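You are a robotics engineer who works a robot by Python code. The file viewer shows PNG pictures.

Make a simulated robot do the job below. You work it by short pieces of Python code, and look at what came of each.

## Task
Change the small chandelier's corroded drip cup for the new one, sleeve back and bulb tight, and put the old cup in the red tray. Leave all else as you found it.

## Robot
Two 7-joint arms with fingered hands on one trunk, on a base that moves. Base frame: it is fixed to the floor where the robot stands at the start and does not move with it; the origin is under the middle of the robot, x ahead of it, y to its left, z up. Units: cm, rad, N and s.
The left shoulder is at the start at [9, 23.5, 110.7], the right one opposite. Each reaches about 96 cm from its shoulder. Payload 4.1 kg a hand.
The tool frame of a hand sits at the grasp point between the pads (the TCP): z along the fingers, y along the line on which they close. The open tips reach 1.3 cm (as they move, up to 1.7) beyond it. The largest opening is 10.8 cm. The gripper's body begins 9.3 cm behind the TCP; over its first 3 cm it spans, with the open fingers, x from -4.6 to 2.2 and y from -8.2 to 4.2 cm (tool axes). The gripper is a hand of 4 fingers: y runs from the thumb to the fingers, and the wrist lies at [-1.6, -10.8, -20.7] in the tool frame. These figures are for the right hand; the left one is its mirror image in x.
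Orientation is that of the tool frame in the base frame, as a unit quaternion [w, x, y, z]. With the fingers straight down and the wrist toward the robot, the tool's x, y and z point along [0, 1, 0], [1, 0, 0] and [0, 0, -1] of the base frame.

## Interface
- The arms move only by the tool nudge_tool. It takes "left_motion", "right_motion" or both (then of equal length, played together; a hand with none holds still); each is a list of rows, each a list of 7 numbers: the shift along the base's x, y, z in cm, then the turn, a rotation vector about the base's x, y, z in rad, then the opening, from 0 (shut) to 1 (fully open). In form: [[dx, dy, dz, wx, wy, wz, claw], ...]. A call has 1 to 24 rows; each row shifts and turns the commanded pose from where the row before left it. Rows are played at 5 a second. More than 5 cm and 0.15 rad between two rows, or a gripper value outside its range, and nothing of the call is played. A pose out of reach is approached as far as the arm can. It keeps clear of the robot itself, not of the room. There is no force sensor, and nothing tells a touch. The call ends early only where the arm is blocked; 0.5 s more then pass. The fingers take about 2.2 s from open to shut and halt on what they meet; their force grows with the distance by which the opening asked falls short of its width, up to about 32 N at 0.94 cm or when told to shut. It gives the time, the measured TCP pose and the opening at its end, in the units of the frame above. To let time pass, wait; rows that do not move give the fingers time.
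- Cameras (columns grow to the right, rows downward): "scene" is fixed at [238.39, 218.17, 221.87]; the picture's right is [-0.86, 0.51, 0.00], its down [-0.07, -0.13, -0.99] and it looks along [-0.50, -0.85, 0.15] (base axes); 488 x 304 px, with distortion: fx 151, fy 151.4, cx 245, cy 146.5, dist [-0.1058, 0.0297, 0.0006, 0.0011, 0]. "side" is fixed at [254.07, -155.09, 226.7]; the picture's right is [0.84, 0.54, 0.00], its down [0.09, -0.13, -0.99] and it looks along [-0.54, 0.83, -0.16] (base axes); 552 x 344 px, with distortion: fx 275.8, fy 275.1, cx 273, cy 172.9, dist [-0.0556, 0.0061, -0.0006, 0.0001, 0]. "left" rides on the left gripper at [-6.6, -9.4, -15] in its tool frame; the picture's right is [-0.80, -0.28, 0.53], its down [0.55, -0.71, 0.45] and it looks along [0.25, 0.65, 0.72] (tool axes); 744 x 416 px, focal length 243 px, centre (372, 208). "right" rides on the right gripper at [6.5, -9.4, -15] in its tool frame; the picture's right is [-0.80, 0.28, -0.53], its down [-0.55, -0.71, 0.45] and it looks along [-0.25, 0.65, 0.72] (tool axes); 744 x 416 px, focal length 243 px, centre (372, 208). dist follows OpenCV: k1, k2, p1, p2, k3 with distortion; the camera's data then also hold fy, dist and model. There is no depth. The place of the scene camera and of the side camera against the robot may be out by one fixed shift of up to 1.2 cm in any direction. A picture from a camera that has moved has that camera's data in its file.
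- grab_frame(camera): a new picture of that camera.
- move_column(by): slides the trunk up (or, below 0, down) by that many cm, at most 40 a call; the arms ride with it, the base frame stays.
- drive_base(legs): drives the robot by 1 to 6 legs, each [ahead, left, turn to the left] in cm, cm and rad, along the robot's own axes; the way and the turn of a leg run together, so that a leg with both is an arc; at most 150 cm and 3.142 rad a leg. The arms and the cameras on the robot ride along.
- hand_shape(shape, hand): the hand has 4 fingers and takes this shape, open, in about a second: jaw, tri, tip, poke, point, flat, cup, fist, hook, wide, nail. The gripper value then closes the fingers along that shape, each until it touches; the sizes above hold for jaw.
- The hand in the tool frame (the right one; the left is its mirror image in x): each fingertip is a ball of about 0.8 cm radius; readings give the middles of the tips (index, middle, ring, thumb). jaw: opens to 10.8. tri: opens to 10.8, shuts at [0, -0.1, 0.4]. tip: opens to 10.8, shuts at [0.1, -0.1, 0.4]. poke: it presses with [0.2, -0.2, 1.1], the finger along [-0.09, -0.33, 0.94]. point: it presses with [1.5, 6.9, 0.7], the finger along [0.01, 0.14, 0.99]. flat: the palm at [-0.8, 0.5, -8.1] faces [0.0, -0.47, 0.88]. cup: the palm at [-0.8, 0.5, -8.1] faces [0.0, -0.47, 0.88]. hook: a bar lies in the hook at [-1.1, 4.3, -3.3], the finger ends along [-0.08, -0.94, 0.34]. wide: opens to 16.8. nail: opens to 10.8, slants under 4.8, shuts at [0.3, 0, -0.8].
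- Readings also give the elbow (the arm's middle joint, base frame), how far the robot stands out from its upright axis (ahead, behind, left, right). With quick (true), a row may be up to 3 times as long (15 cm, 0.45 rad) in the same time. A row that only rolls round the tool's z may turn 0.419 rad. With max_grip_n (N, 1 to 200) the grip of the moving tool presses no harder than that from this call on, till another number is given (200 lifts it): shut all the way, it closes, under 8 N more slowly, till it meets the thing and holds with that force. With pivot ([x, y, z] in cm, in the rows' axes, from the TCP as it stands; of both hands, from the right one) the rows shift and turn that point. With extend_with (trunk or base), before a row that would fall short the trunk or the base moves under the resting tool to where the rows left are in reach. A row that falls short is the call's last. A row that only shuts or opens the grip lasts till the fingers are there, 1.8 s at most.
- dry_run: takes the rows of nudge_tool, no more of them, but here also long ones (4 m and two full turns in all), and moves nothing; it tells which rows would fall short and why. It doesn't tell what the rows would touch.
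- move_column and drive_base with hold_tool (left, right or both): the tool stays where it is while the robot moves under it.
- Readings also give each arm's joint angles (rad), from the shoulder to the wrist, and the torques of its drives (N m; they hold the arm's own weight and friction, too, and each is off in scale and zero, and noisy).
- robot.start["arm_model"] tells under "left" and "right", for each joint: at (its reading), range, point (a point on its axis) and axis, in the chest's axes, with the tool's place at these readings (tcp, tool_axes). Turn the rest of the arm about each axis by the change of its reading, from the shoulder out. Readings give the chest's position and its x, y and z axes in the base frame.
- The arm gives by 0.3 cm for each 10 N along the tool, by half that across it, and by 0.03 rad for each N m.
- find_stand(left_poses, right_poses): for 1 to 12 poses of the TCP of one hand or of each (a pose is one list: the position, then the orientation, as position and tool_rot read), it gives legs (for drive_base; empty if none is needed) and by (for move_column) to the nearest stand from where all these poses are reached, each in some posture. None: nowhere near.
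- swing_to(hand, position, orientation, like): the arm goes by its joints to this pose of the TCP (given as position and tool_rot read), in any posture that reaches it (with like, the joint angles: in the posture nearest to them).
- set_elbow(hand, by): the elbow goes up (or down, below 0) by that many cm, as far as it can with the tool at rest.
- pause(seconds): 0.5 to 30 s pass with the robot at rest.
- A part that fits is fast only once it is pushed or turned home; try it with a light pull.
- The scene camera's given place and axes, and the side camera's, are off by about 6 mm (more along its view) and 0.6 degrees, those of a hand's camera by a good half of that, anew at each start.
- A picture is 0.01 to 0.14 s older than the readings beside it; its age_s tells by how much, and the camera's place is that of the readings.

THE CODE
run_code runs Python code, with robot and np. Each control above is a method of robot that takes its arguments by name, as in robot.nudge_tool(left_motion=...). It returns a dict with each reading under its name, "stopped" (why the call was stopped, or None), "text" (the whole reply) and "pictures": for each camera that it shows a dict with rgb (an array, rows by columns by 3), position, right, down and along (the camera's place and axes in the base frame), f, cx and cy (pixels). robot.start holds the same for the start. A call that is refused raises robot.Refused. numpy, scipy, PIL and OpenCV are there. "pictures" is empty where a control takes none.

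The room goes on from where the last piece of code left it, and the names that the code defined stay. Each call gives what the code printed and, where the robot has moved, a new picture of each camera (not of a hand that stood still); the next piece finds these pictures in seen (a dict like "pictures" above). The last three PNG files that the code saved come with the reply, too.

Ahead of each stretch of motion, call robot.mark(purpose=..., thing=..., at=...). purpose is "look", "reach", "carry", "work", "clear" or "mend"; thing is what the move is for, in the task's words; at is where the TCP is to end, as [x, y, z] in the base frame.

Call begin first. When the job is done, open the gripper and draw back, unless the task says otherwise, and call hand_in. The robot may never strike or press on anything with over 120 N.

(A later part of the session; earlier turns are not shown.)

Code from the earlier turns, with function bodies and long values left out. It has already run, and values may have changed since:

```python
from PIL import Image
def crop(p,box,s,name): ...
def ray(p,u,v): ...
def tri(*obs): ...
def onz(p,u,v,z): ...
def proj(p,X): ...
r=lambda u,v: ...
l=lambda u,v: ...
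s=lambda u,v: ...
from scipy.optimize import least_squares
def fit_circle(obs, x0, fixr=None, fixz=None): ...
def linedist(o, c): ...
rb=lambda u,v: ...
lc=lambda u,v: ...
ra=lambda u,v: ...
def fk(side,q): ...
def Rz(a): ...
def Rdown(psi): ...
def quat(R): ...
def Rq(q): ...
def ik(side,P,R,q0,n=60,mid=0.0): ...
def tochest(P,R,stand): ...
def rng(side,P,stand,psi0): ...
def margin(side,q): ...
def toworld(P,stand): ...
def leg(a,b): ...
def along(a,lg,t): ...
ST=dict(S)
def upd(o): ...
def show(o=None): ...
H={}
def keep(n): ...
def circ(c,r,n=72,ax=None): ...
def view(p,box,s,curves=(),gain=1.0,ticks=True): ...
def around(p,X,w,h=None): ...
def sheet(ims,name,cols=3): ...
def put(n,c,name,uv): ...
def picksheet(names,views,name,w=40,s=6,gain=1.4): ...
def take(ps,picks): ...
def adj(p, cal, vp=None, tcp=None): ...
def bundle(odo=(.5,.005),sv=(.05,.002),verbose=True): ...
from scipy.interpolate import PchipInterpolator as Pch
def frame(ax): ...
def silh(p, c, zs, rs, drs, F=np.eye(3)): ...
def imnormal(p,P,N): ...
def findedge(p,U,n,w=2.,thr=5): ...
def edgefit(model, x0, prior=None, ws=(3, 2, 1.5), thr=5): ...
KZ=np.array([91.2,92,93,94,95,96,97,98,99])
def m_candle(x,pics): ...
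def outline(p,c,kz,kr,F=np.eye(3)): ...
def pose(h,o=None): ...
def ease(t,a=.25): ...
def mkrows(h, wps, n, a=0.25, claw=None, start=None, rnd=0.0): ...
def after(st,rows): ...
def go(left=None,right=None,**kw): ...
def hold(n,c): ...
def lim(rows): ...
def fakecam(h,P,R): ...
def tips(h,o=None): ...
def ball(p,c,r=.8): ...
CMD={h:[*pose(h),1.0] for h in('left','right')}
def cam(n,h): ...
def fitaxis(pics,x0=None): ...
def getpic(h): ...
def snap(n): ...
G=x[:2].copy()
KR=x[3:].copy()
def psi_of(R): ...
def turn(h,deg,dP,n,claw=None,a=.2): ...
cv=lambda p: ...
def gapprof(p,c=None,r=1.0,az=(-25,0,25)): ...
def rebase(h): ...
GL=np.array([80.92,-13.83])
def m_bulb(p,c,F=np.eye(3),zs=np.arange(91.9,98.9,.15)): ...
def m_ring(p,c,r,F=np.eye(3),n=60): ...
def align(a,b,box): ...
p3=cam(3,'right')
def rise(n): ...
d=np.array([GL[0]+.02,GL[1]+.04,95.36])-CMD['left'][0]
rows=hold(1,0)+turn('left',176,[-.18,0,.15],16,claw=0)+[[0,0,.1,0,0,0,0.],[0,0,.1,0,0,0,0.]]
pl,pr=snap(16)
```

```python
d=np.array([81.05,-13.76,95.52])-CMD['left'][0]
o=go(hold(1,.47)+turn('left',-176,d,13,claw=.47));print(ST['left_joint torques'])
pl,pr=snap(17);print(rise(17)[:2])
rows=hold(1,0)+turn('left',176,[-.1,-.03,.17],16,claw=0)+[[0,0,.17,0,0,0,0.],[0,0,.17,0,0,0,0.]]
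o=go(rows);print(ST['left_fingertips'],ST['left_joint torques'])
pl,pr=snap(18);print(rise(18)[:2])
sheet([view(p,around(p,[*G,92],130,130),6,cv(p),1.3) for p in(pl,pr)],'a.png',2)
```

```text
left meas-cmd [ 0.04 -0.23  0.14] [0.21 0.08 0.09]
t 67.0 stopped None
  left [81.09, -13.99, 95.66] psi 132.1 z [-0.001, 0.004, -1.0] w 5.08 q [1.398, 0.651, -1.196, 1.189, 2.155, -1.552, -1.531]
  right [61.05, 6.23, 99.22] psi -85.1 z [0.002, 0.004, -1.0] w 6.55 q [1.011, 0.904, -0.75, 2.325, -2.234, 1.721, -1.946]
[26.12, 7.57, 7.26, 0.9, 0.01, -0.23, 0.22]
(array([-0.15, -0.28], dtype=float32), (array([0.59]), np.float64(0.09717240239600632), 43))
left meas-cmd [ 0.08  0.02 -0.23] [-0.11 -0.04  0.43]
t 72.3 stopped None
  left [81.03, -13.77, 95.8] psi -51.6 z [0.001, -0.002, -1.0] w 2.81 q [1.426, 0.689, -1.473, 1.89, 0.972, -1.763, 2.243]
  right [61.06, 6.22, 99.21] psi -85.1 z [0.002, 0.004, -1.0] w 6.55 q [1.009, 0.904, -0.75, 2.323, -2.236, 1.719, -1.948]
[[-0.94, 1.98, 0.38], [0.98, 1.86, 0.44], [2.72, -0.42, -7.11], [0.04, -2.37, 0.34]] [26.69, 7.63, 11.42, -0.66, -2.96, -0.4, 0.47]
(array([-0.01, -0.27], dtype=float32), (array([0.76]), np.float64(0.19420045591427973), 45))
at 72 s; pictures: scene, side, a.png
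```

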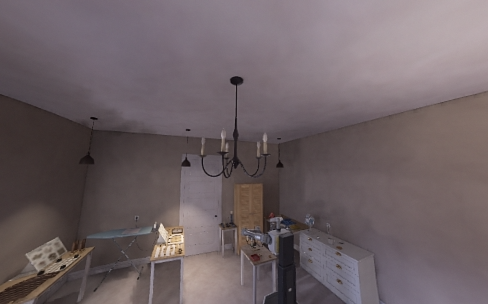

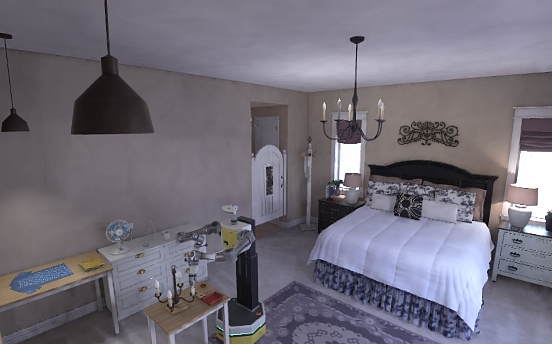

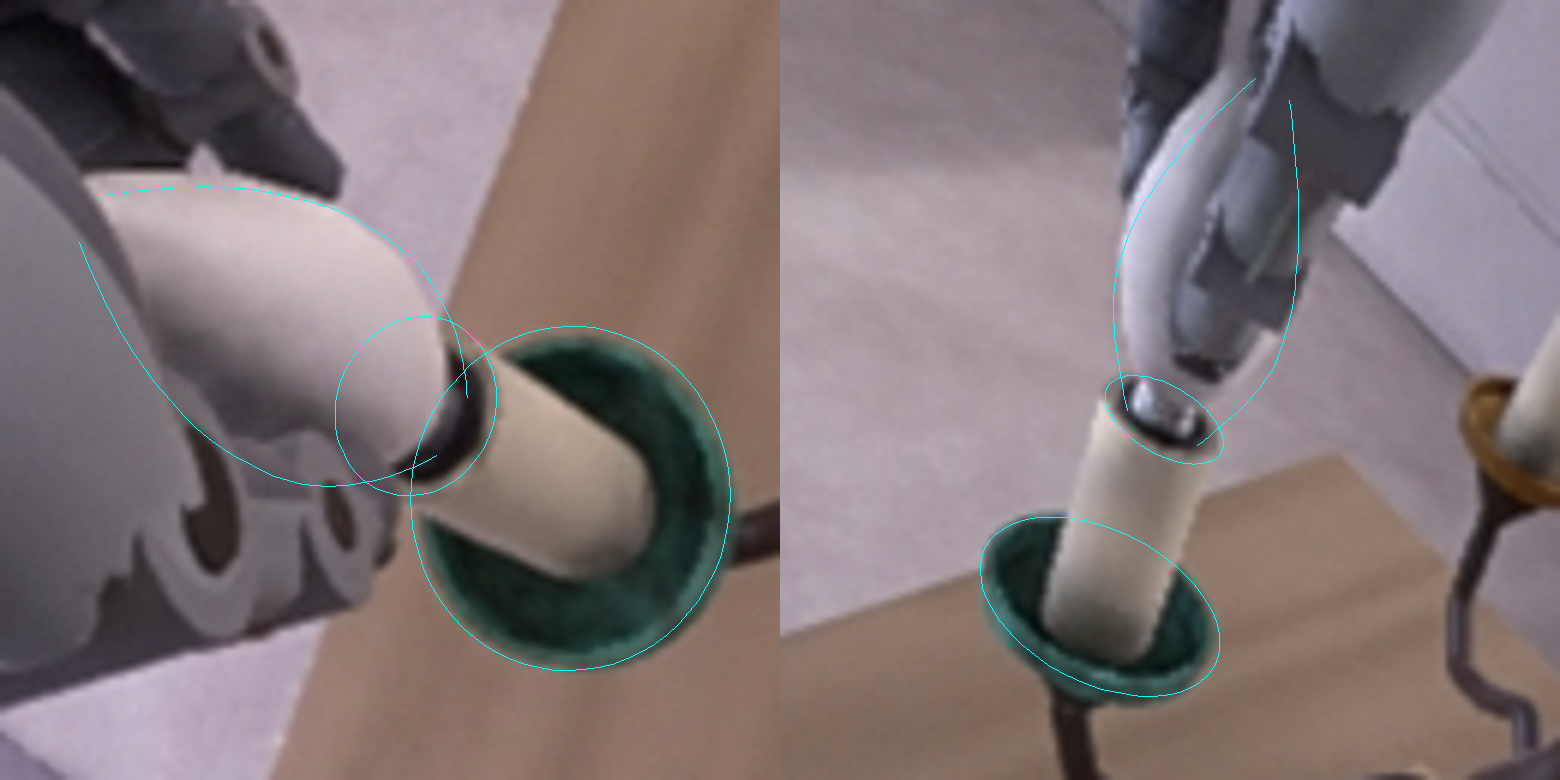

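```python
d=np.array([81.03,-13.68,95.62])-CMD['left'][0]
o=go(hold(1,.47)+turn('left',-176,d,13,claw=.47));print(ST['left_joint torques'])
pl,pr=snap(19);print(rise(19)[:2])
rows=hold(1,0)+turn('left',176,[-.08,-.11,.2],16,claw=0)+[[0,0,.17,0,0,0,0.],[0,0,.17,0,0,0,0.]]
o=go(rows);print(ST['left_fingertips'],ST['left_joint torques'])
pl,pr=snap(20);print(rise(20)[:2])
sheet([view(p,around(p,[*G,92],130,130),6,cv(p),1.3) for p in(pl,pr)],'a.png',2)
```

```text
left meas-cmd [ 0.07 -0.28 -0.02] [-0.04  0.11  0.2 ]
t 76.5 stopped None
  left [81.1, -13.96, 95.6] psi 132.2 z [-0.002, -0.001, -1.0] w 5.16 q [1.426, 0.665, -1.243, 1.199, 2.192, -1.525, -1.541]
  right [61.05, 6.22, 99.19] psi -85.1 z [0.002, 0.004, -1.0] w 6.55 q [1.019, 0.906, -0.749, 2.325, -2.225, 1.724, -1.944]
[26.28, 7.86, 7.31, 0.86, 0.05, -0.14, 0.29]
(array([ 0.02, -0.43], dtype=float32), (array([0.77]), np.float64(0.1585427107447223), 43))
left meas-cmd [-0.07 -0.15  0.08] [-0.04  0.11  0.17]
t 82.0 stopped None
  left [80.88, -13.94, 96.24] psi -51.8 z [-0.002, -0.001, -1.0] w 2.81 q [1.431, 0.691, -1.477, 1.89, 0.977, -1.754, 2.243]
  right [61.03, 6.23, 99.19] psi -85.1 z [0.002, 0.004, -1.0] w 6.55 q [0.997, 0.899, -0.745, 2.325, -2.244, 1.723, -1.955]
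[[-0.98, 1.96, 0.49], [0.9, 2.18, 0.41], [2.71, -0.55, -7.11], [0.13, -2.23, 0.25]] [23.1, 6.48, 8.49, 0.97, -1.3, -0.4, 0.18]
(array([-0.08, -0.46], dtype=float32), (array([0.5]), np.float64(0.5405541324868013), 23))
at 82 s; pictures: scene, left, side, a.png
```

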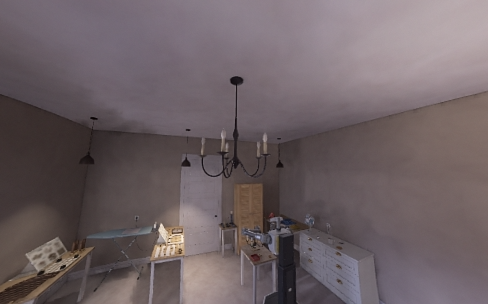

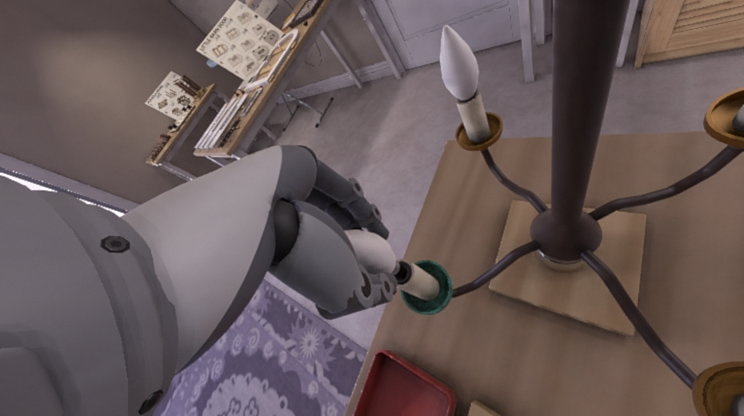

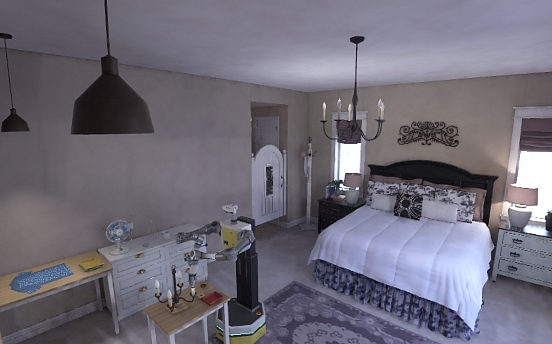

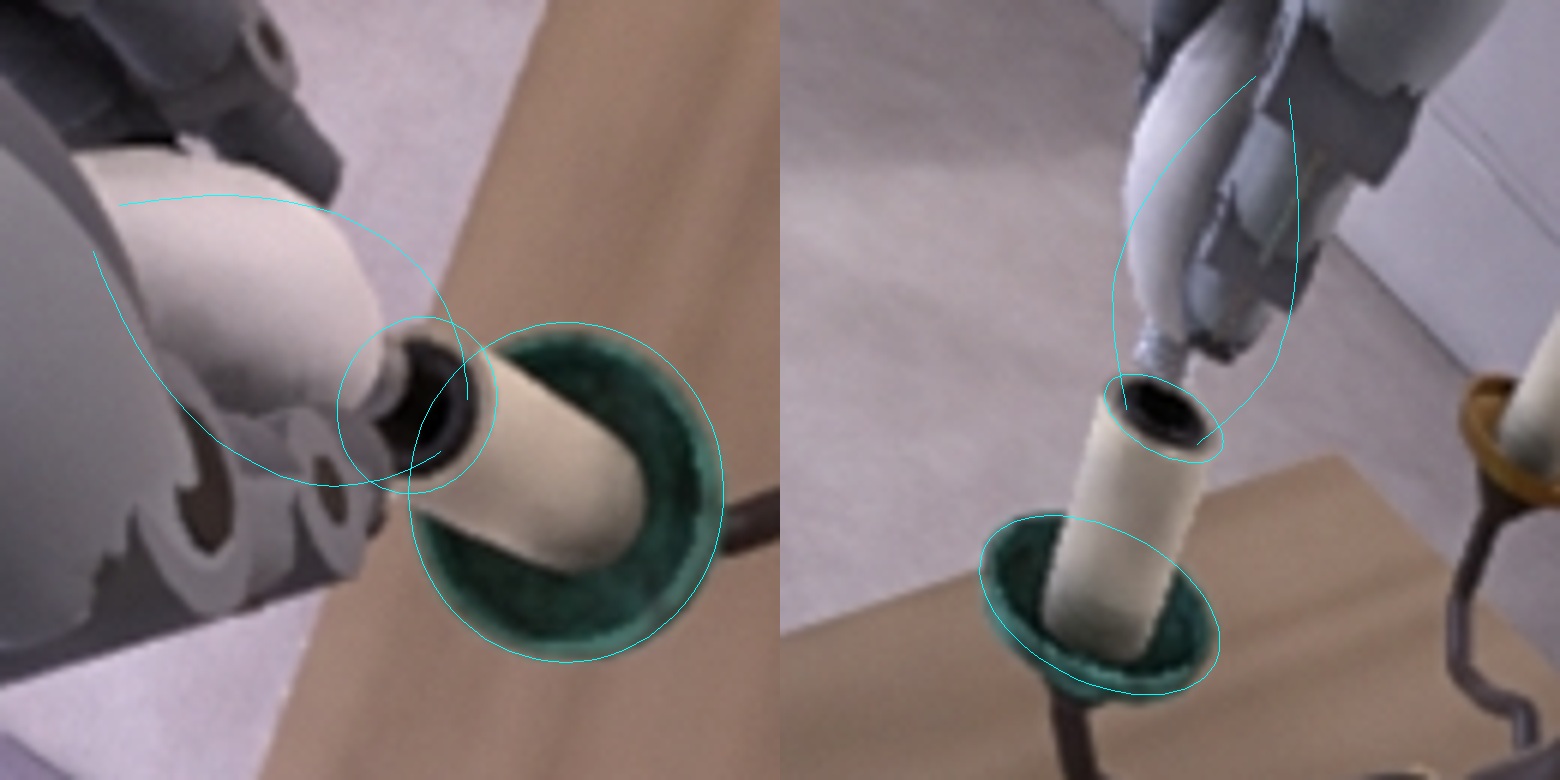

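```python
def Ft(a,b): return frame([a,b,1])
def fitbulb(pics,x0,ws=(3,2,1.5)):
    return edgefit(lambda x:[m_bulb(p,x[:3],Ft(x[3],x[4]),np.arange(91.7,98.9,.15)) for p in pics],x0,ws=ws)
res=sorted([fitbulb([pl,pr],[80.95,-13.85,96,a,b]) for a in(-.15,0,.15) for b in(-.15,0,.15)],key=lambda a:a[1]/a[2])
for a in res[:4]:print(a)
xb=res[0][0]
def bulbcv(p,x):
    F=Ft(x[3],x[4]);return outline(p,x[:3],KZ-94.4,KR,F)+[circ(x[:3]+F[:,2]*z,.6,36,F) for z in(-3.3,-4.1)]
sheet([view(p,around(p,[*G,93.5],70,80),9,c,1.5) for c in((),None) for p in(pl,pr) for c in [bulbcv(p,xb) if c is None else c]],'a.png',2)
```

```text
(array([ 80.8 , -13.63,  96.23,  -0.08,  -0.05]), np.float64(0.43610081798384137), 119)
(array([ 81.2 , -13.79,  96.2 ,   0.07,   0.03]), np.float64(0.40005723750011485), 109)
(array([ 80.74, -13.58,  96.42,  -0.17,  -0.05]), np.float64(0.43513630358432015), 118)
(array([ 81.13, -13.7 ,  96.42,   0.13,  -0.17]), np.float64(0.4293082297984729), 115)
at 82 s; pictures: a.png
```

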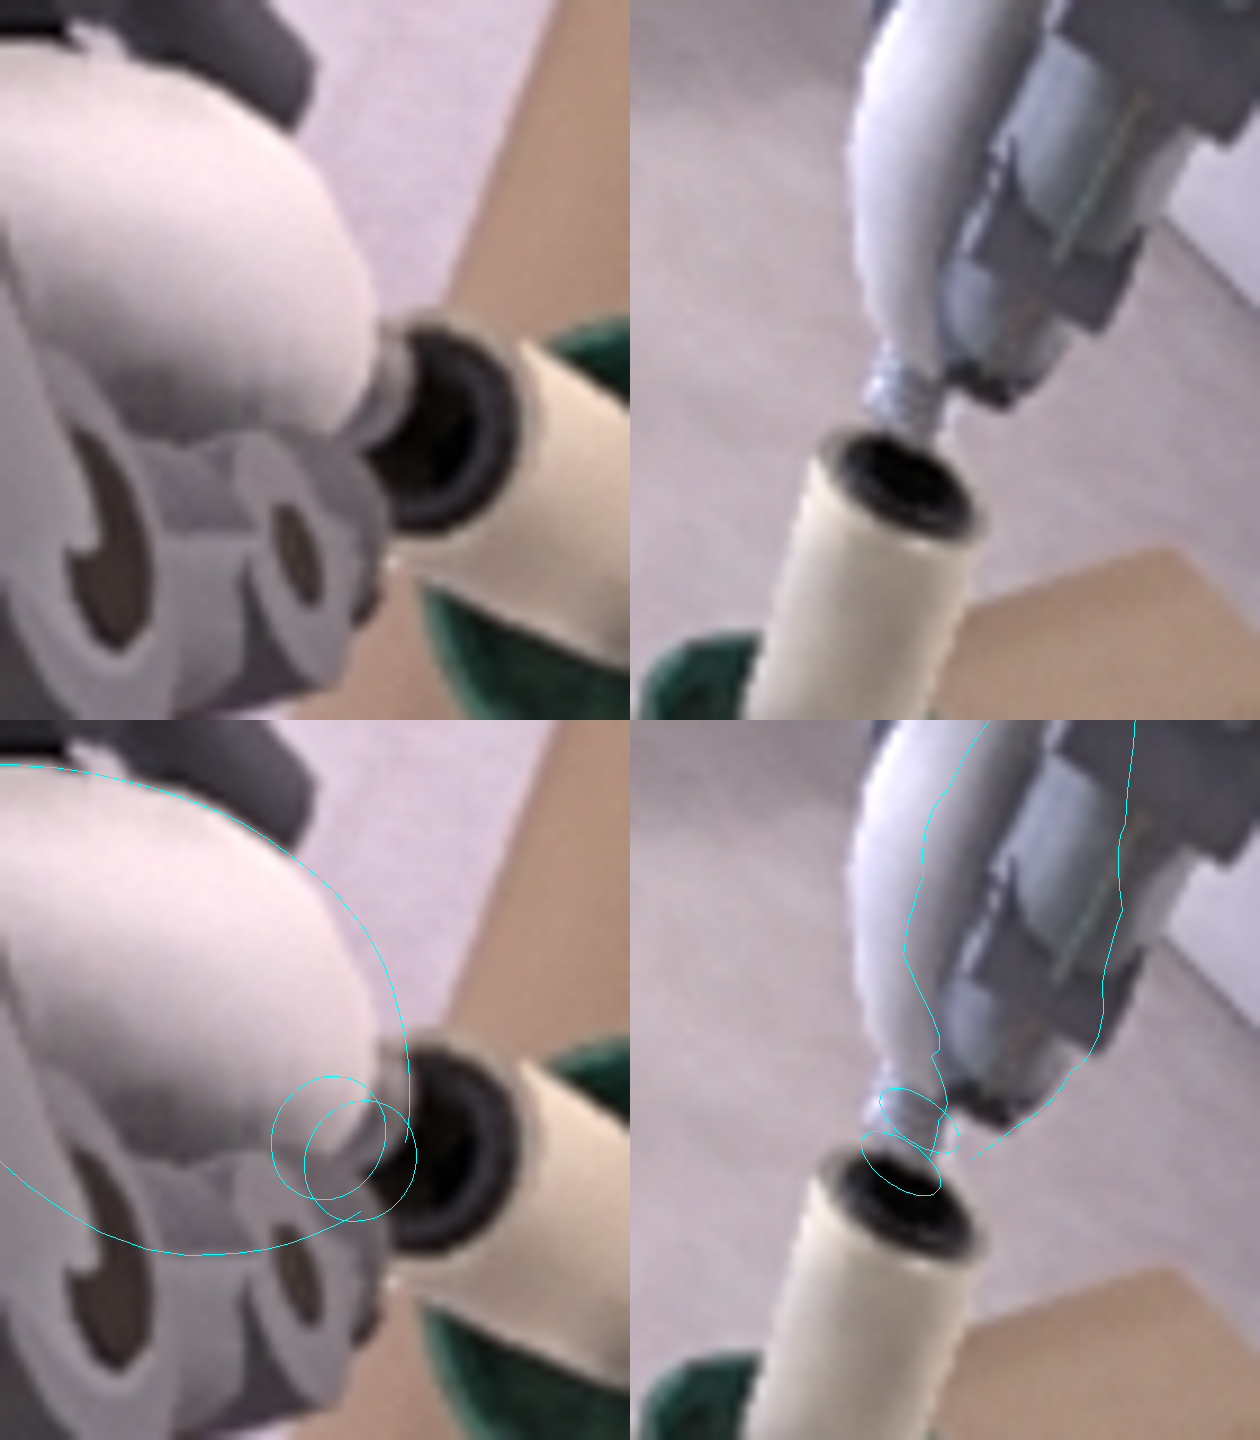

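```python
BZ=np.r_[KZ-94.4];BR=KR.copy()
def raygap(p,u,v,c,F,kz,kr):
    # least (distance from axis - radius) along a ray: zero on the outline
    o,d=ray(p,u,v);o=F.T@(o-c);d=F.T@d;z=np.linspace(kz[0],kz[-1],400);t=(z-o[2])/d[2]
    return np.min(np.hypot(o[0]+t*d[0],o[1]+t*d[1])-Pch(kz,kr)(z))
def px(p,box,s,pts,off=(0,0)): return [(p,box[0]+(u-off[0])/s,box[1]+(v-off[1])/s) for u,v in pts]
bl=around(pl,[*G,93.5],70,80);br=around(pr,[*G,93.5],70,80)
gl=px(pl,bl,9,[(0,42),(80,48),(160,66),(240,103),(300,150),(330,187),(360,250),(375,300),(378,340),(365,400),(340,432)])+px(pr,br,9,[(895,0),(865,60),(850,130),(850,200),(860,270),(882,330)],(630,0))
ba=px(pl,bl,9,[(400,335),(413,380),(400,420),(370,452)])+px(pr,br,9,[(876,355),(868,390),(945,390),(936,430)],(630,0))
def rs(x): F=Ft(x[3],x[4]);return [raygap(*e,x[:3],F,BZ,BR) for e in gl]+[raygap(*e,x[:3],F,[x[5],-3.],[x[6],x[6]]) for e in ba]
o=least_squares(rs,[80.9,-13.8,96,0,0,-4.2,.6]);print(o.x,np.round(o.fun,2));xb=o.x
def bulbcv(p,x,zb=-4.2,rb_=.6):
    F=Ft(x[3],x[4]);return outline(p,x[:3],BZ,BR,F)+[circ(x[:3]+F[:,2]*z,rb_,36,F) for z in(-3.2,zb)]
sheet([view(p,around(p,[*G,95],100,110),7,bulbcv(p,xb,xb[5],xb[6])+[ball(p,c) for c in tips('left')[[0,1,3]]],1.5) for p in(pl,pr)],'a.png',2)
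print('tcp',pose('left')[0],'bulb in tool',pose('left')[1].T@(xb[:3]-pose('left')[0]),'axis in tool',pose('left')[1].T@Ft(xb[3],xb[4])[:,2])
```

```text
[ 81.22 -13.78  96.49  -0.05   0.05  -4.88   0.55] [-0.01 -0.01 -0.01  0.01  0.01  0.04  0.05  0.08  0.05  0.06  0.07  0.09  0.1   0.02 -0.   -0.05 -0.24  0.1  -0.02 -0.04  0.1   0.08  0.04 -0.16 -0.09]
tcp [ 80.88 -13.94  96.24] bulb in tool [ 0.36  0.08 -0.25] axis in tool [-0.01 -0.08 -1.  ]
at 82 s; pictures: a.png
```

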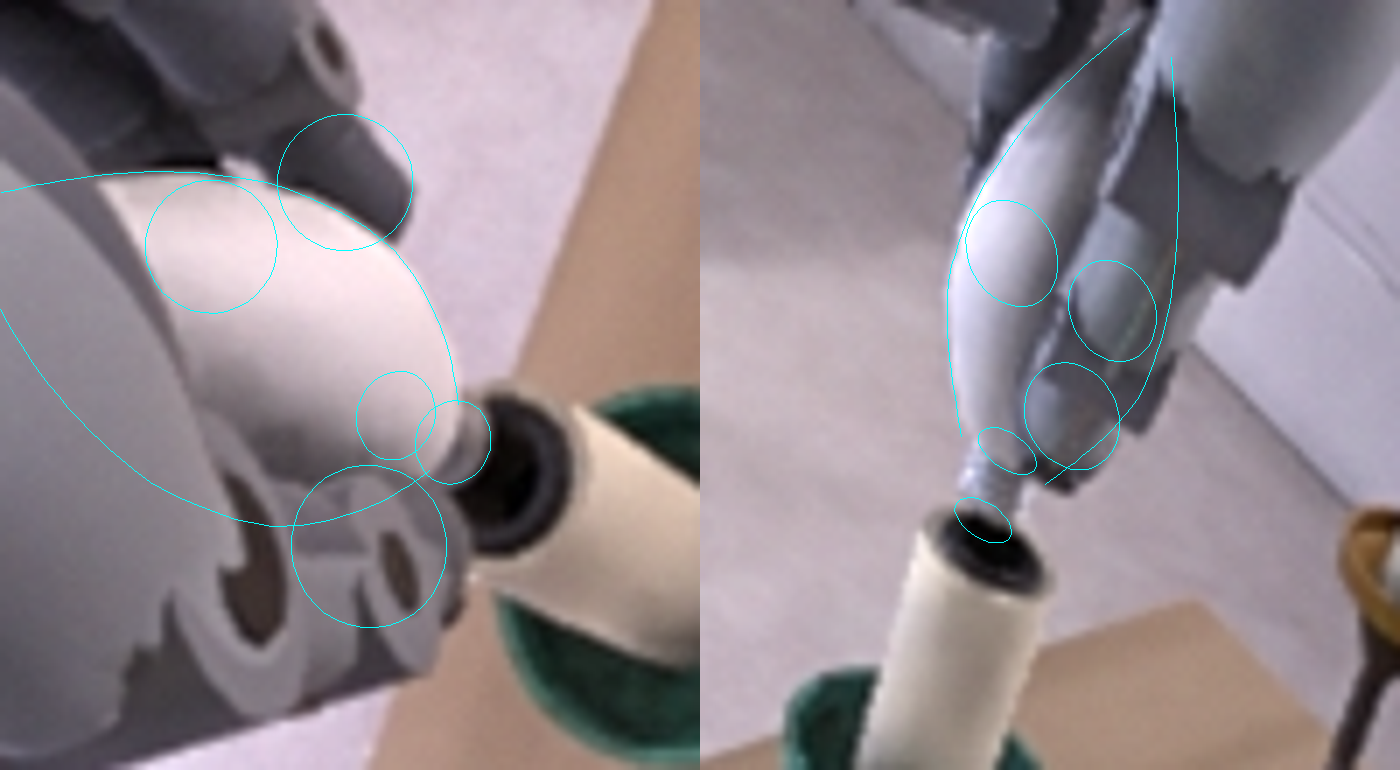

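```python
PARK=np.array([96.,-25,96])
robot.mark(purpose='carry',thing='bulb',at=PARK.tolist())
P=CMD['left'][0]
rl=mkrows('left',[(P+[0,0,3],Rdown(-52)),(PARK+[-7,6,3],Rdown(-105)),(PARK,Rdown(-160))],20,a=.2,rnd=1.2);print(lim(rl))
print(robot.dry_run(left_motion=rl)['text'])
o=go(rl);print(ST['left_fingertips'])
pl,pr=snap(21)
sheet([view(p,around(p,[*G,89],70,80),9,(),1.5) for p in(pl,pr)],'a.png',2)
sheet([view(pl,around(pl,PARK-[0,0,1],100,100),7,(),1.5),view(pr,around(pr,PARK,60,70),10,(),1.5)],'b.png',2)
```

```text
(np.float64(1.33), np.float64(0.127))
every row is in reach
left fingertips at the last pose, as now bent (base frame): [[94.0, -24.9, 95.7], [94.3, -26.7, 95.7], [97.4, -27.5, 103.2], [98.2, -24.5, 95.8]]
left meas-cmd [ 0.14  0.   -0.02] [0.23 0.12 0.27]
t 86.5 stopped None
  left [96.14, -25.0, 95.98] psi -159.7 z [-0.002, 0.004, -1.0] w 2.81 q [1.312, 0.958, -1.248, 1.246, 2.0, -0.983, -0.735]
  right [61.05, 6.18, 99.17] psi -85.1 z [0.002, 0.004, -1.0] w 6.55 q [0.991, 0.899, -0.749, 2.327, -2.251, 1.721, -1.953]
[[-0.98, 1.96, 0.49], [0.95, 2.18, 0.43], [2.71, -0.55, -7.11], [0.13, -2.23, 0.25]]
at 87 s; pictures: scene, left, side, a.png, b.png
```

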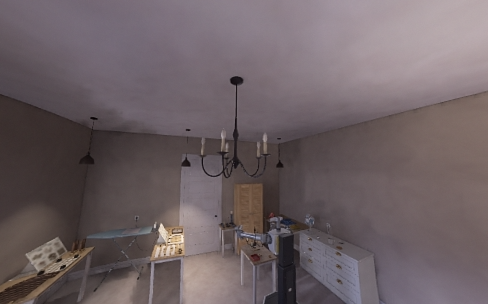

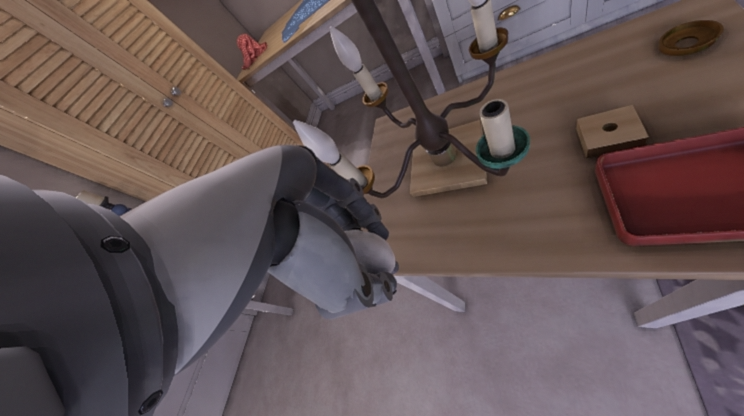

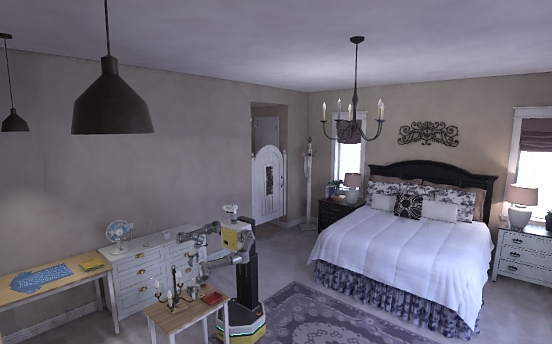

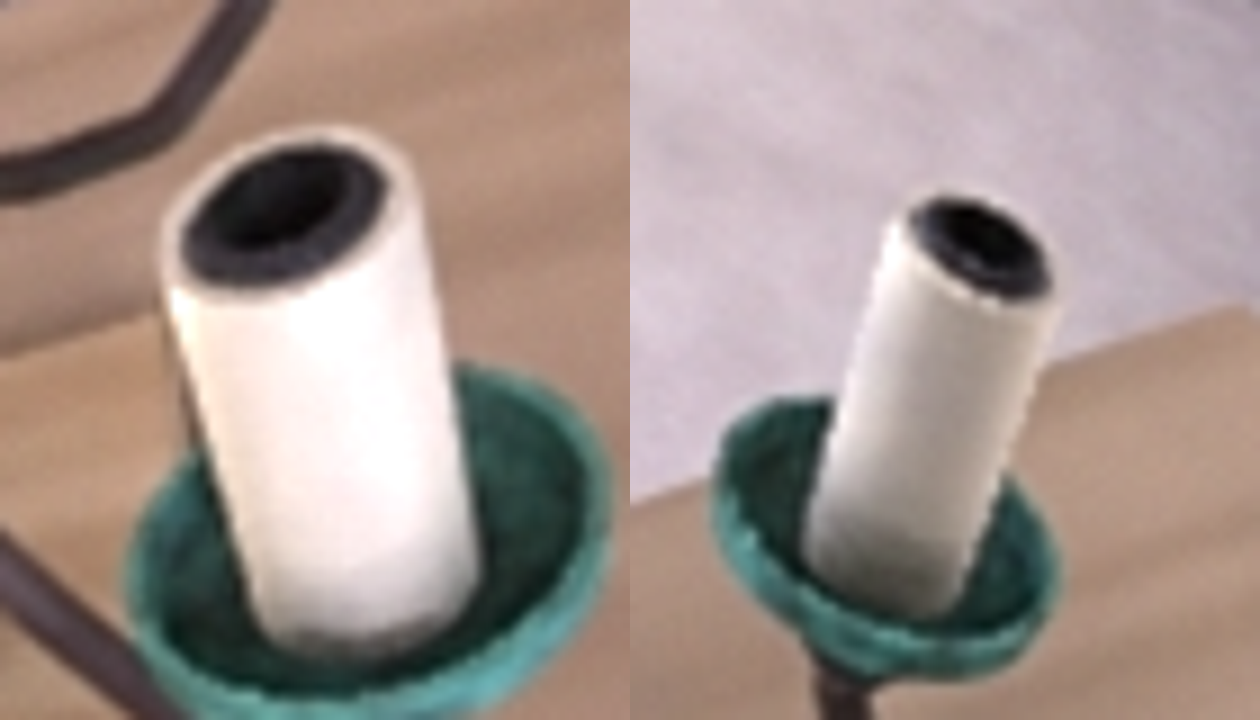

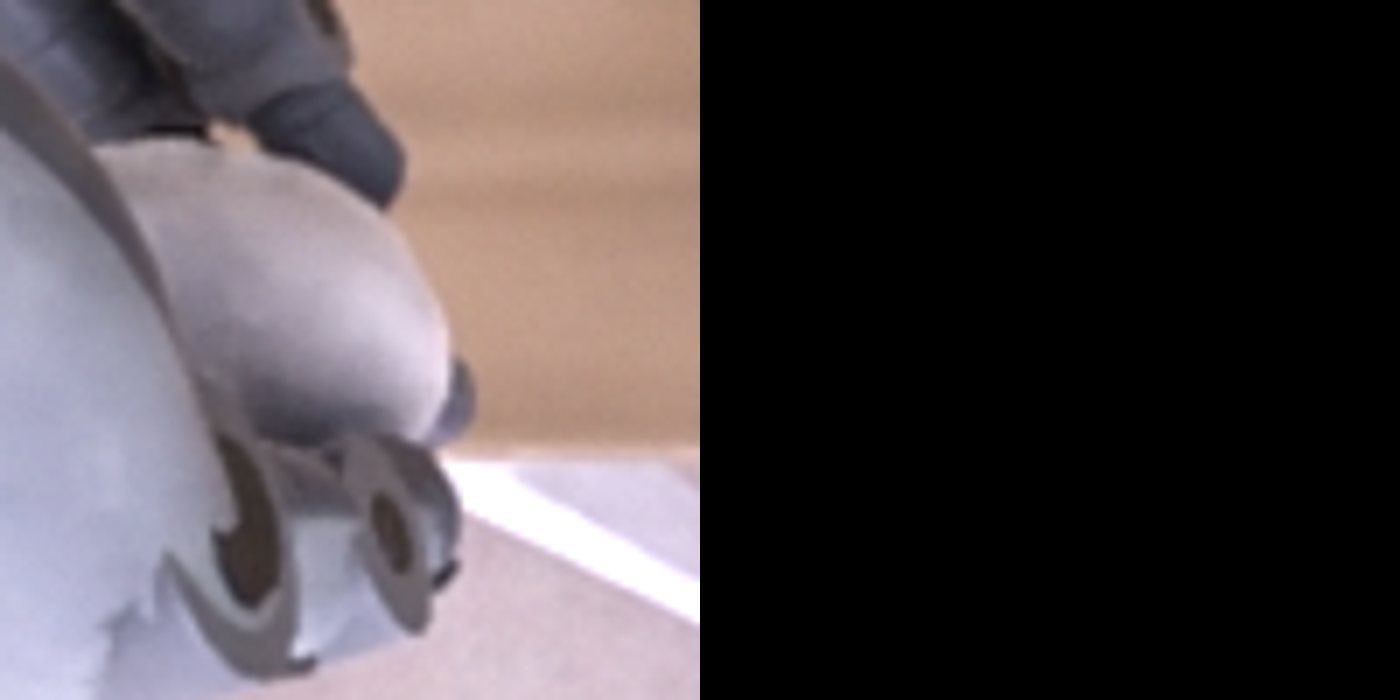

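```python
def m_sl(x,pics):
    out=[];zz=np.arange(-3.8,-.4,.2)
    for p in pics:
        c=np.array(x[:3]);out.append(m_ring(p,c,x[3]));out.append((p,*silh(p,c,zz,x[4]+0*zz,0*zz)))
    return out
print('sleeve',edgefit(lambda x:m_sl(x,[pl,pr]),[*G,91.25,1.05,1.35],ws=(2,1.5)))
for p in(pl,pr):print(' one cam',edgefit(lambda x:m_sl([x[0],x[1],91.25,x[2],x[3]],[p]),[*G,1.05,1.35],ws=(2,1.5)))
sheet([view(p,around(p,[*G,88],70,80),9,[circ([*G,91.25],1.05),circ([*G,91.25],.62),circ([*G,85.35],2.95),circ([*G,84.4],1.33)],1.3) for p in(pl,pr)],'a.png',2)
ZS=90.2
CMD['right'][0]=np.mean([H[n]['st']['right_position'] for n in(17,18,19,20,21)],0)
rr=mkrows('right',[([*G,96],Rdown(-75)),([*G,ZS],Rdown(-75))],16,claw=.45,rnd=2.5);print(lim(rr),robot.dry_run(right_motion=rr)['text'])
for k in range(1,17):
    P,R,c=after(CMD['right'],rr[:k]);print(P,end=' ')
```

```text
sleeve (array([ 80.93, -13.87,  91.36,   1.04,   1.33]), np.float64(0.2434517127983714), 184)
 one cam (array([ 80.77, -13.86,   1.05,   1.33]), np.float64(0.09355366155935058), 94)
 one cam (array([ 81.01, -13.91,   1.03,   1.35]), np.float64(0.10040718610912344), 91)
(np.float64(2.85), np.float64(0.018)) every row is in reach
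right fingertips at the last pose, as now bent (base frame): [[82.9, -17.4, 89.6], [81.1, -17.9, 89.6], [78.1, -13.9, 96.1], [79.5, -10.0, 89.8]]
[61.3   5.96 99.16] [62.05  5.21 99.04] [63.29  3.95 98.84] [65.04  2.19 98.55] [67.04  0.18 98.23] [69.03 -1.84 97.91] [71.03 -3.85 97.59] [73.02 -5.86 97.27] [75.02 -7.88 96.95] [77.01 -9.89 96.63] [ 79.01 -11.9   96.31] [ 80.49 -13.4   95.34] [ 80.94 -13.85  93.41] [ 80.94 -13.85  91.63] [ 80.94 -13.85  90.56] [ 80.94 -13.85  90.2 ]
at 87 s; pictures: scene, side, a.png
```

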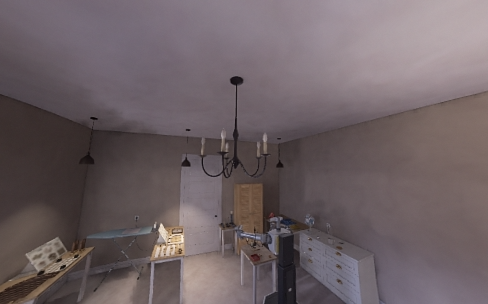

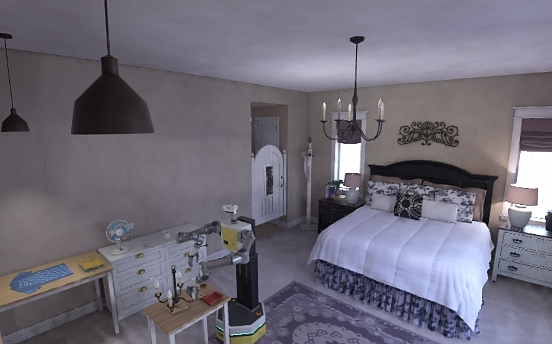

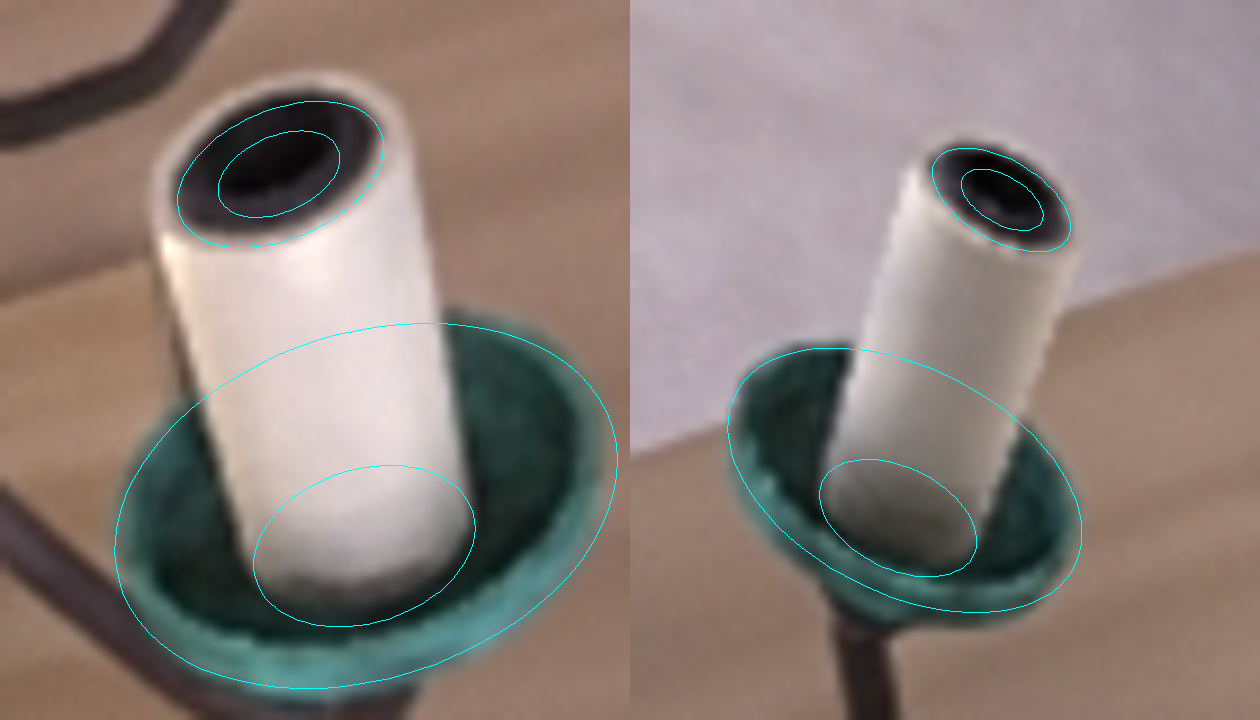

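```python
robot.mark(purpose='reach',thing='sleeve',at=[*map(float,G),ZS])
rr=mkrows('right',[([*G,96],Rdown(-75)),([*G,ZS],Rdown(-75))],17,a=.3,claw=.45,rnd=2.2)
o=go(None,rr);print(ST['right_fingertips'])
pl,pr=snap(22)
cs=lambda p:[circ([*G,91.36],1.04),circ([*G,84.5],1.33)]+[ball(p,c) for c in tips('right')[[0,1,3]]]
sheet([view(p,around(p,[*G,89],110,110),7,cs(p),1.3) for p in(pl,pr)],'a.png',2)
Image.fromarray(pr['rgb']).resize((1488,832),Image.BICUBIC).save('b.png')
```

```text
right meas-cmd [-0.13 -0.08 -0.16] [ 0.24 -0.08  0.06]
t 91.2 stopped None
  left [96.15, -25.18, 95.99] psi -159.7 z [-0.002, 0.004, -1.0] w 2.81 q [1.316, 0.962, -1.25, 1.253, 1.997, -0.983, -0.728]
  right [80.81, -13.93, 90.04] psi -74.9 z [0.001, 0.004, -1.0] w 4.82 q [1.169, 0.347, -0.96, 1.396, -2.45, 1.295, -2.325]
[[0.98, 3.24, 0.52], [-0.86, 3.14, 0.4], [-2.72, -0.69, -5.94], [-0.32, -3.22, 0.3]]
at 91 s; pictures: scene, right, side, a.png, b.png
```

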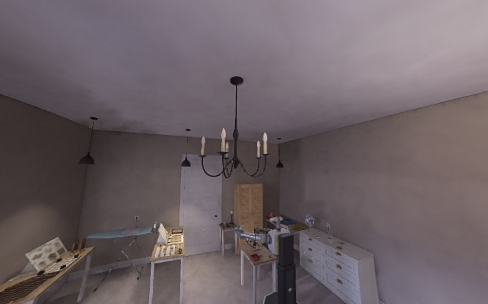

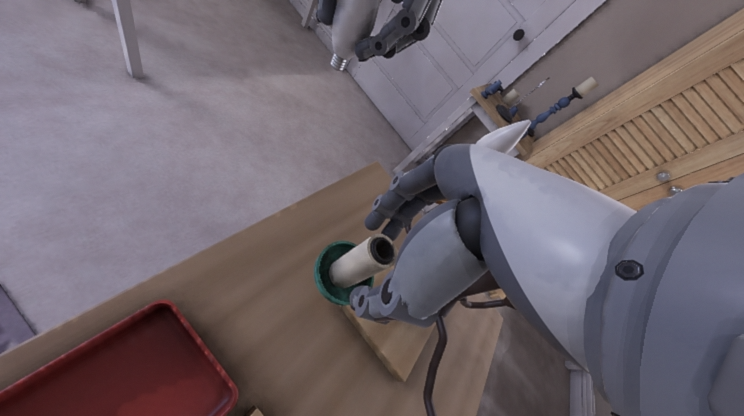

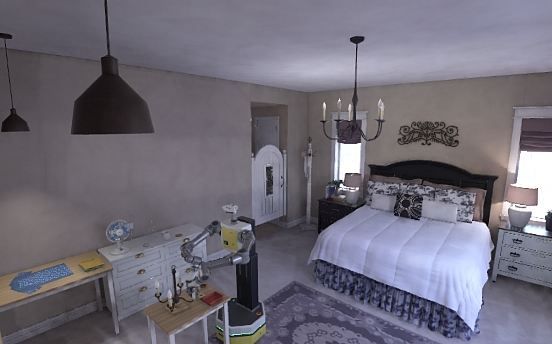

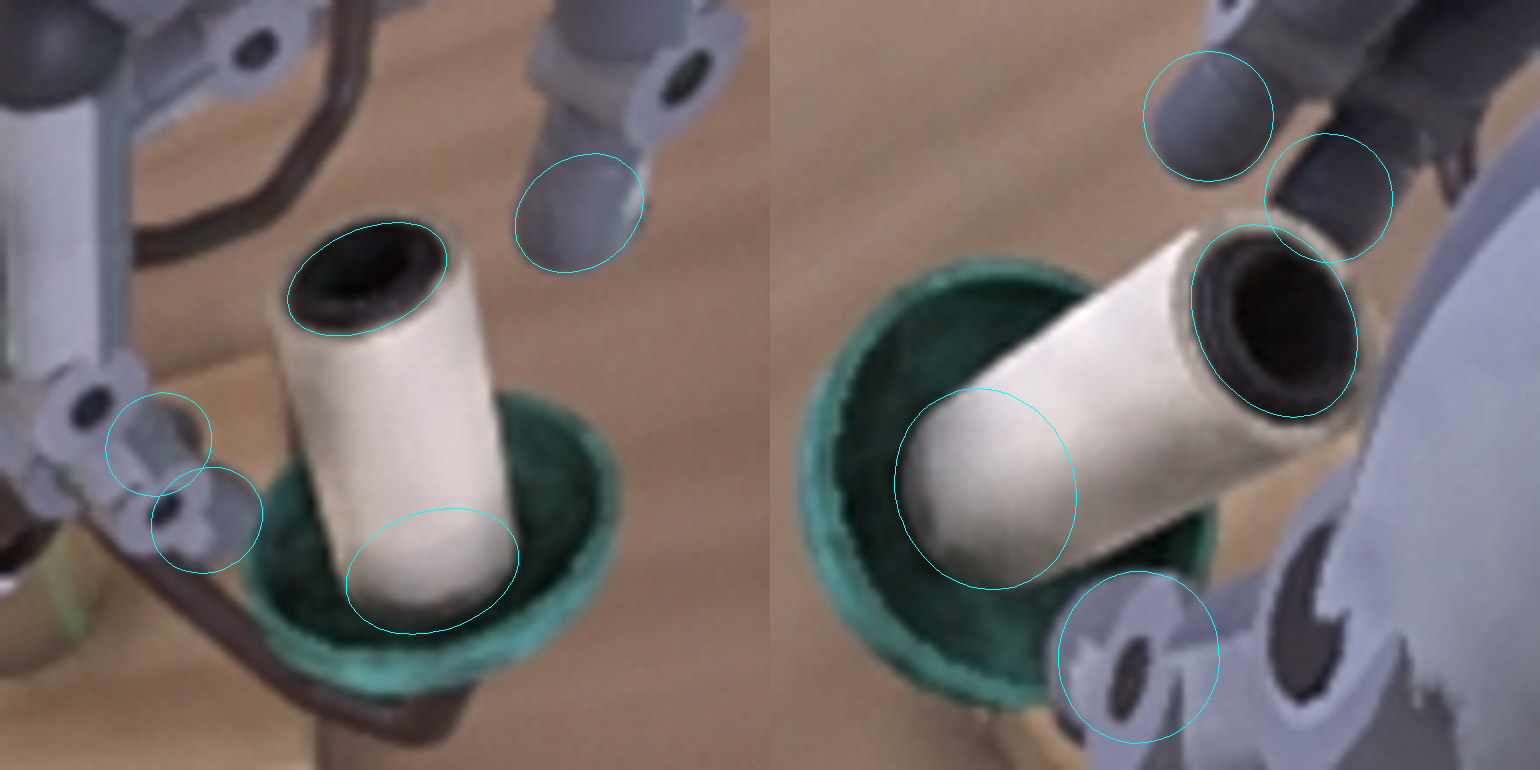

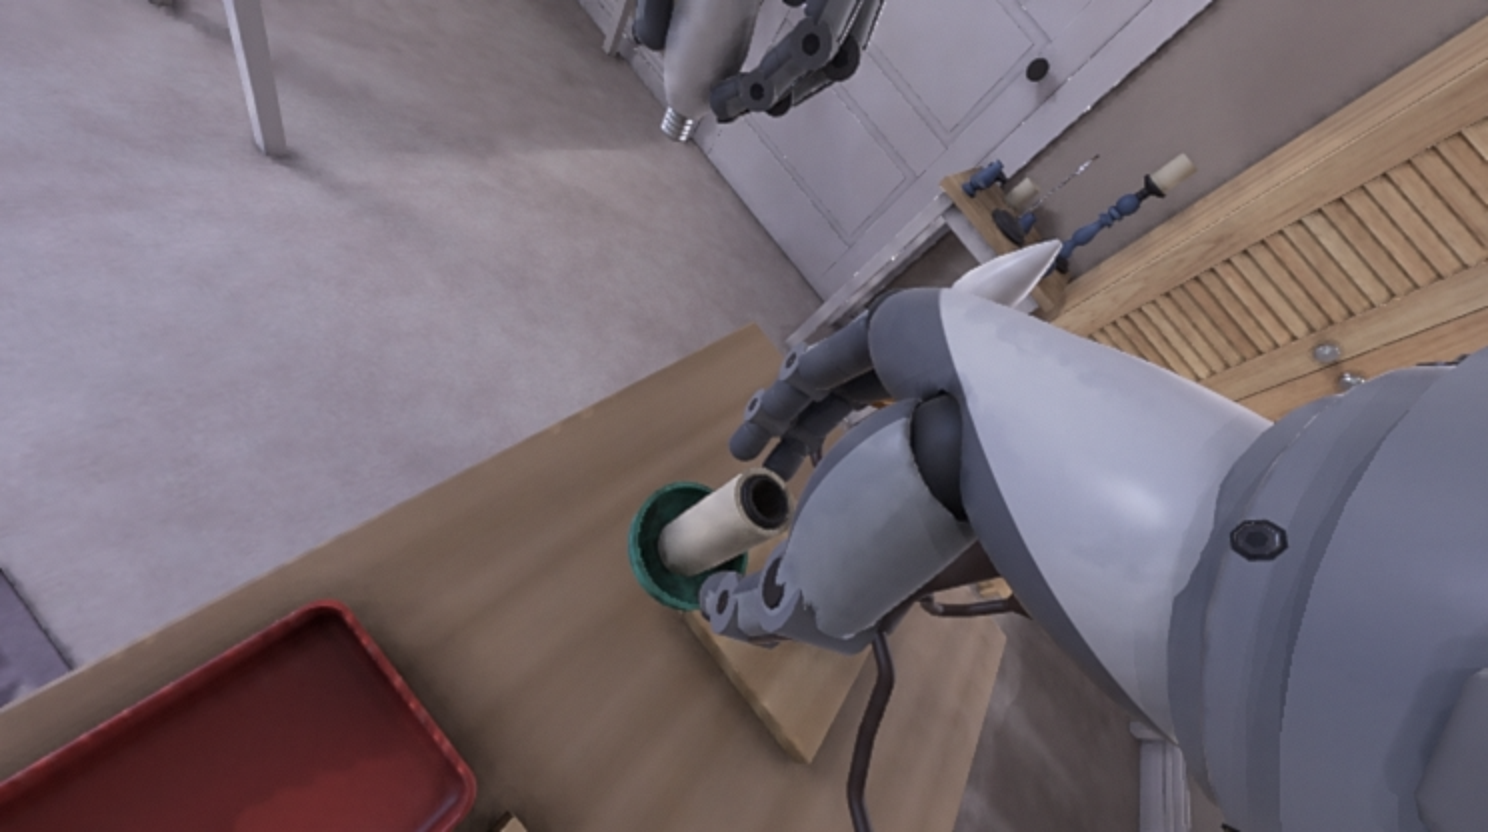

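```python
print('sleeve',edgefit(lambda x:m_sl(x,[pl,pr]),[*G,91.35,1.05,1.35],ws=(2,1.5)))
o=go(None,[[.1,.06,.1,0,0,0,.38]]+hold(1,0),max_grip_n=6);print(ST['right_fingertips'],ST['left_fingertips'])
pl,pr=snap(23)
sheet([view(p,around(p,[*G,89],110,110),7,cs(p),1.3) for p in(pl,pr)],'a.png',2)
```

```text
sleeve (array([ 80.87, -13.85,  91.31,   1.05,   1.32]), np.float64(0.18949161338331755), 188)
right meas-cmd [-0.08  0.03 -0.1 ] [0.23 0.03 0.06]
t 93.3 stopped None
  left [96.15, -25.18, 95.99] psi -159.7 z [-0.002, 0.004, -1.0] w 2.81 q [1.316, 0.962, -1.25, 1.253, 1.997, -0.983, -0.728]
  right [80.96, -13.76, 90.2] psi -74.9 z [-0.001, 0.004, -1.0] w 1.88 q [1.173, 0.346, -0.962, 1.398, -2.45, 1.3, -2.321]
[[0.91, 1.58, 0.53], [-0.95, 1.55, 0.4], [-2.74, -0.75, -6.42], [-0.06, -1.9, 0.28]] [[-0.98, 1.96, 0.49], [0.95, 2.18, 0.43], [2.71, -0.55, -7.11], [0.13, -2.23, 0.25]]
at 93 s; pictures: scene, right, side, a.png
```

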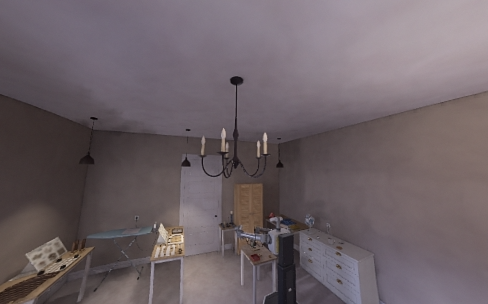

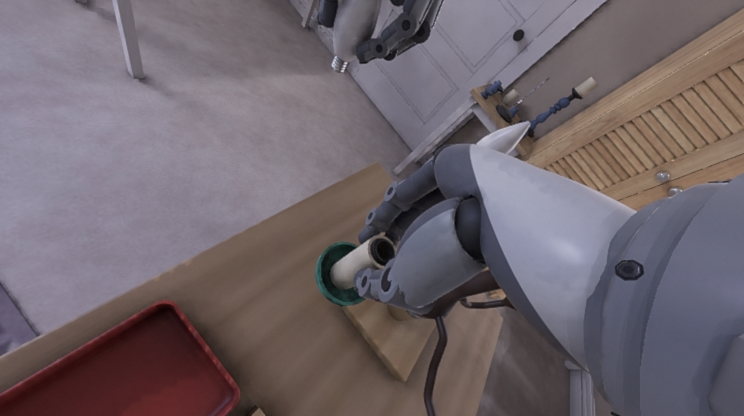

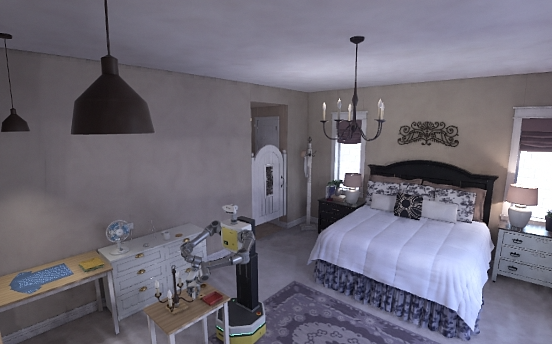

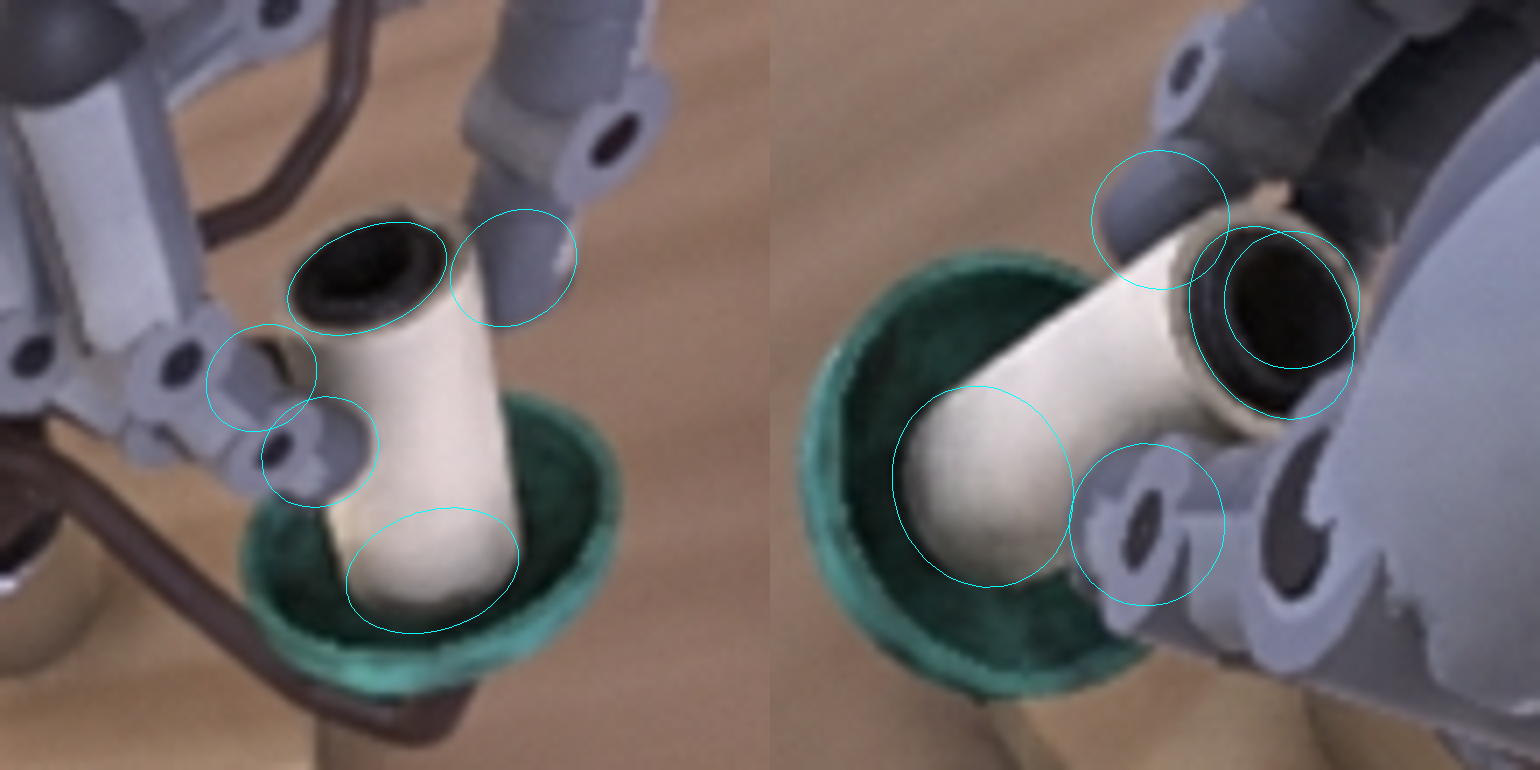

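```python
robot.mark(purpose='carry',thing='sleeve',at=[68.,6.,77.4])
P=CMD['right'][0]
o=go(None,mkrows('right',[(P+[0,0,8.6],Rdown(-75))],12));print(ST['right_fingertips'])
pl,pr=snap(24)
sheet([view(p,around(p,[*G,93],130,150),6,[circ([*G,91.33],.95),circ([*G,93.1],1.33),circ([*G,99.95],1.04)],1.3) for p in(pl,pr)],'a.png',2)
```

```text
right meas-cmd [ 0.04  0.01 -0.06] [ 0.24 -0.08  0.06]
t 96.2 stopped None
  left [96.16, -25.18, 96.0] psi -159.7 z [-0.002, 0.004, -1.0] w 2.82 q [1.314, 0.96, -1.25, 1.251, 1.997, -0.979, -0.73]
  right [81.08, -13.78, 98.84] psi -74.9 z [0.001, 0.004, -1.0] w 1.88 q [1.271, 0.368, -0.876, 1.433, -2.367, 1.426, -2.347]
[[0.91, 1.45, 0.51], [-0.95, 1.55, 0.4], [-2.82, -0.36, -7.08], [-0.06, -1.9, 0.28]]
at 96 s; pictures: scene, right, side, a.png
```

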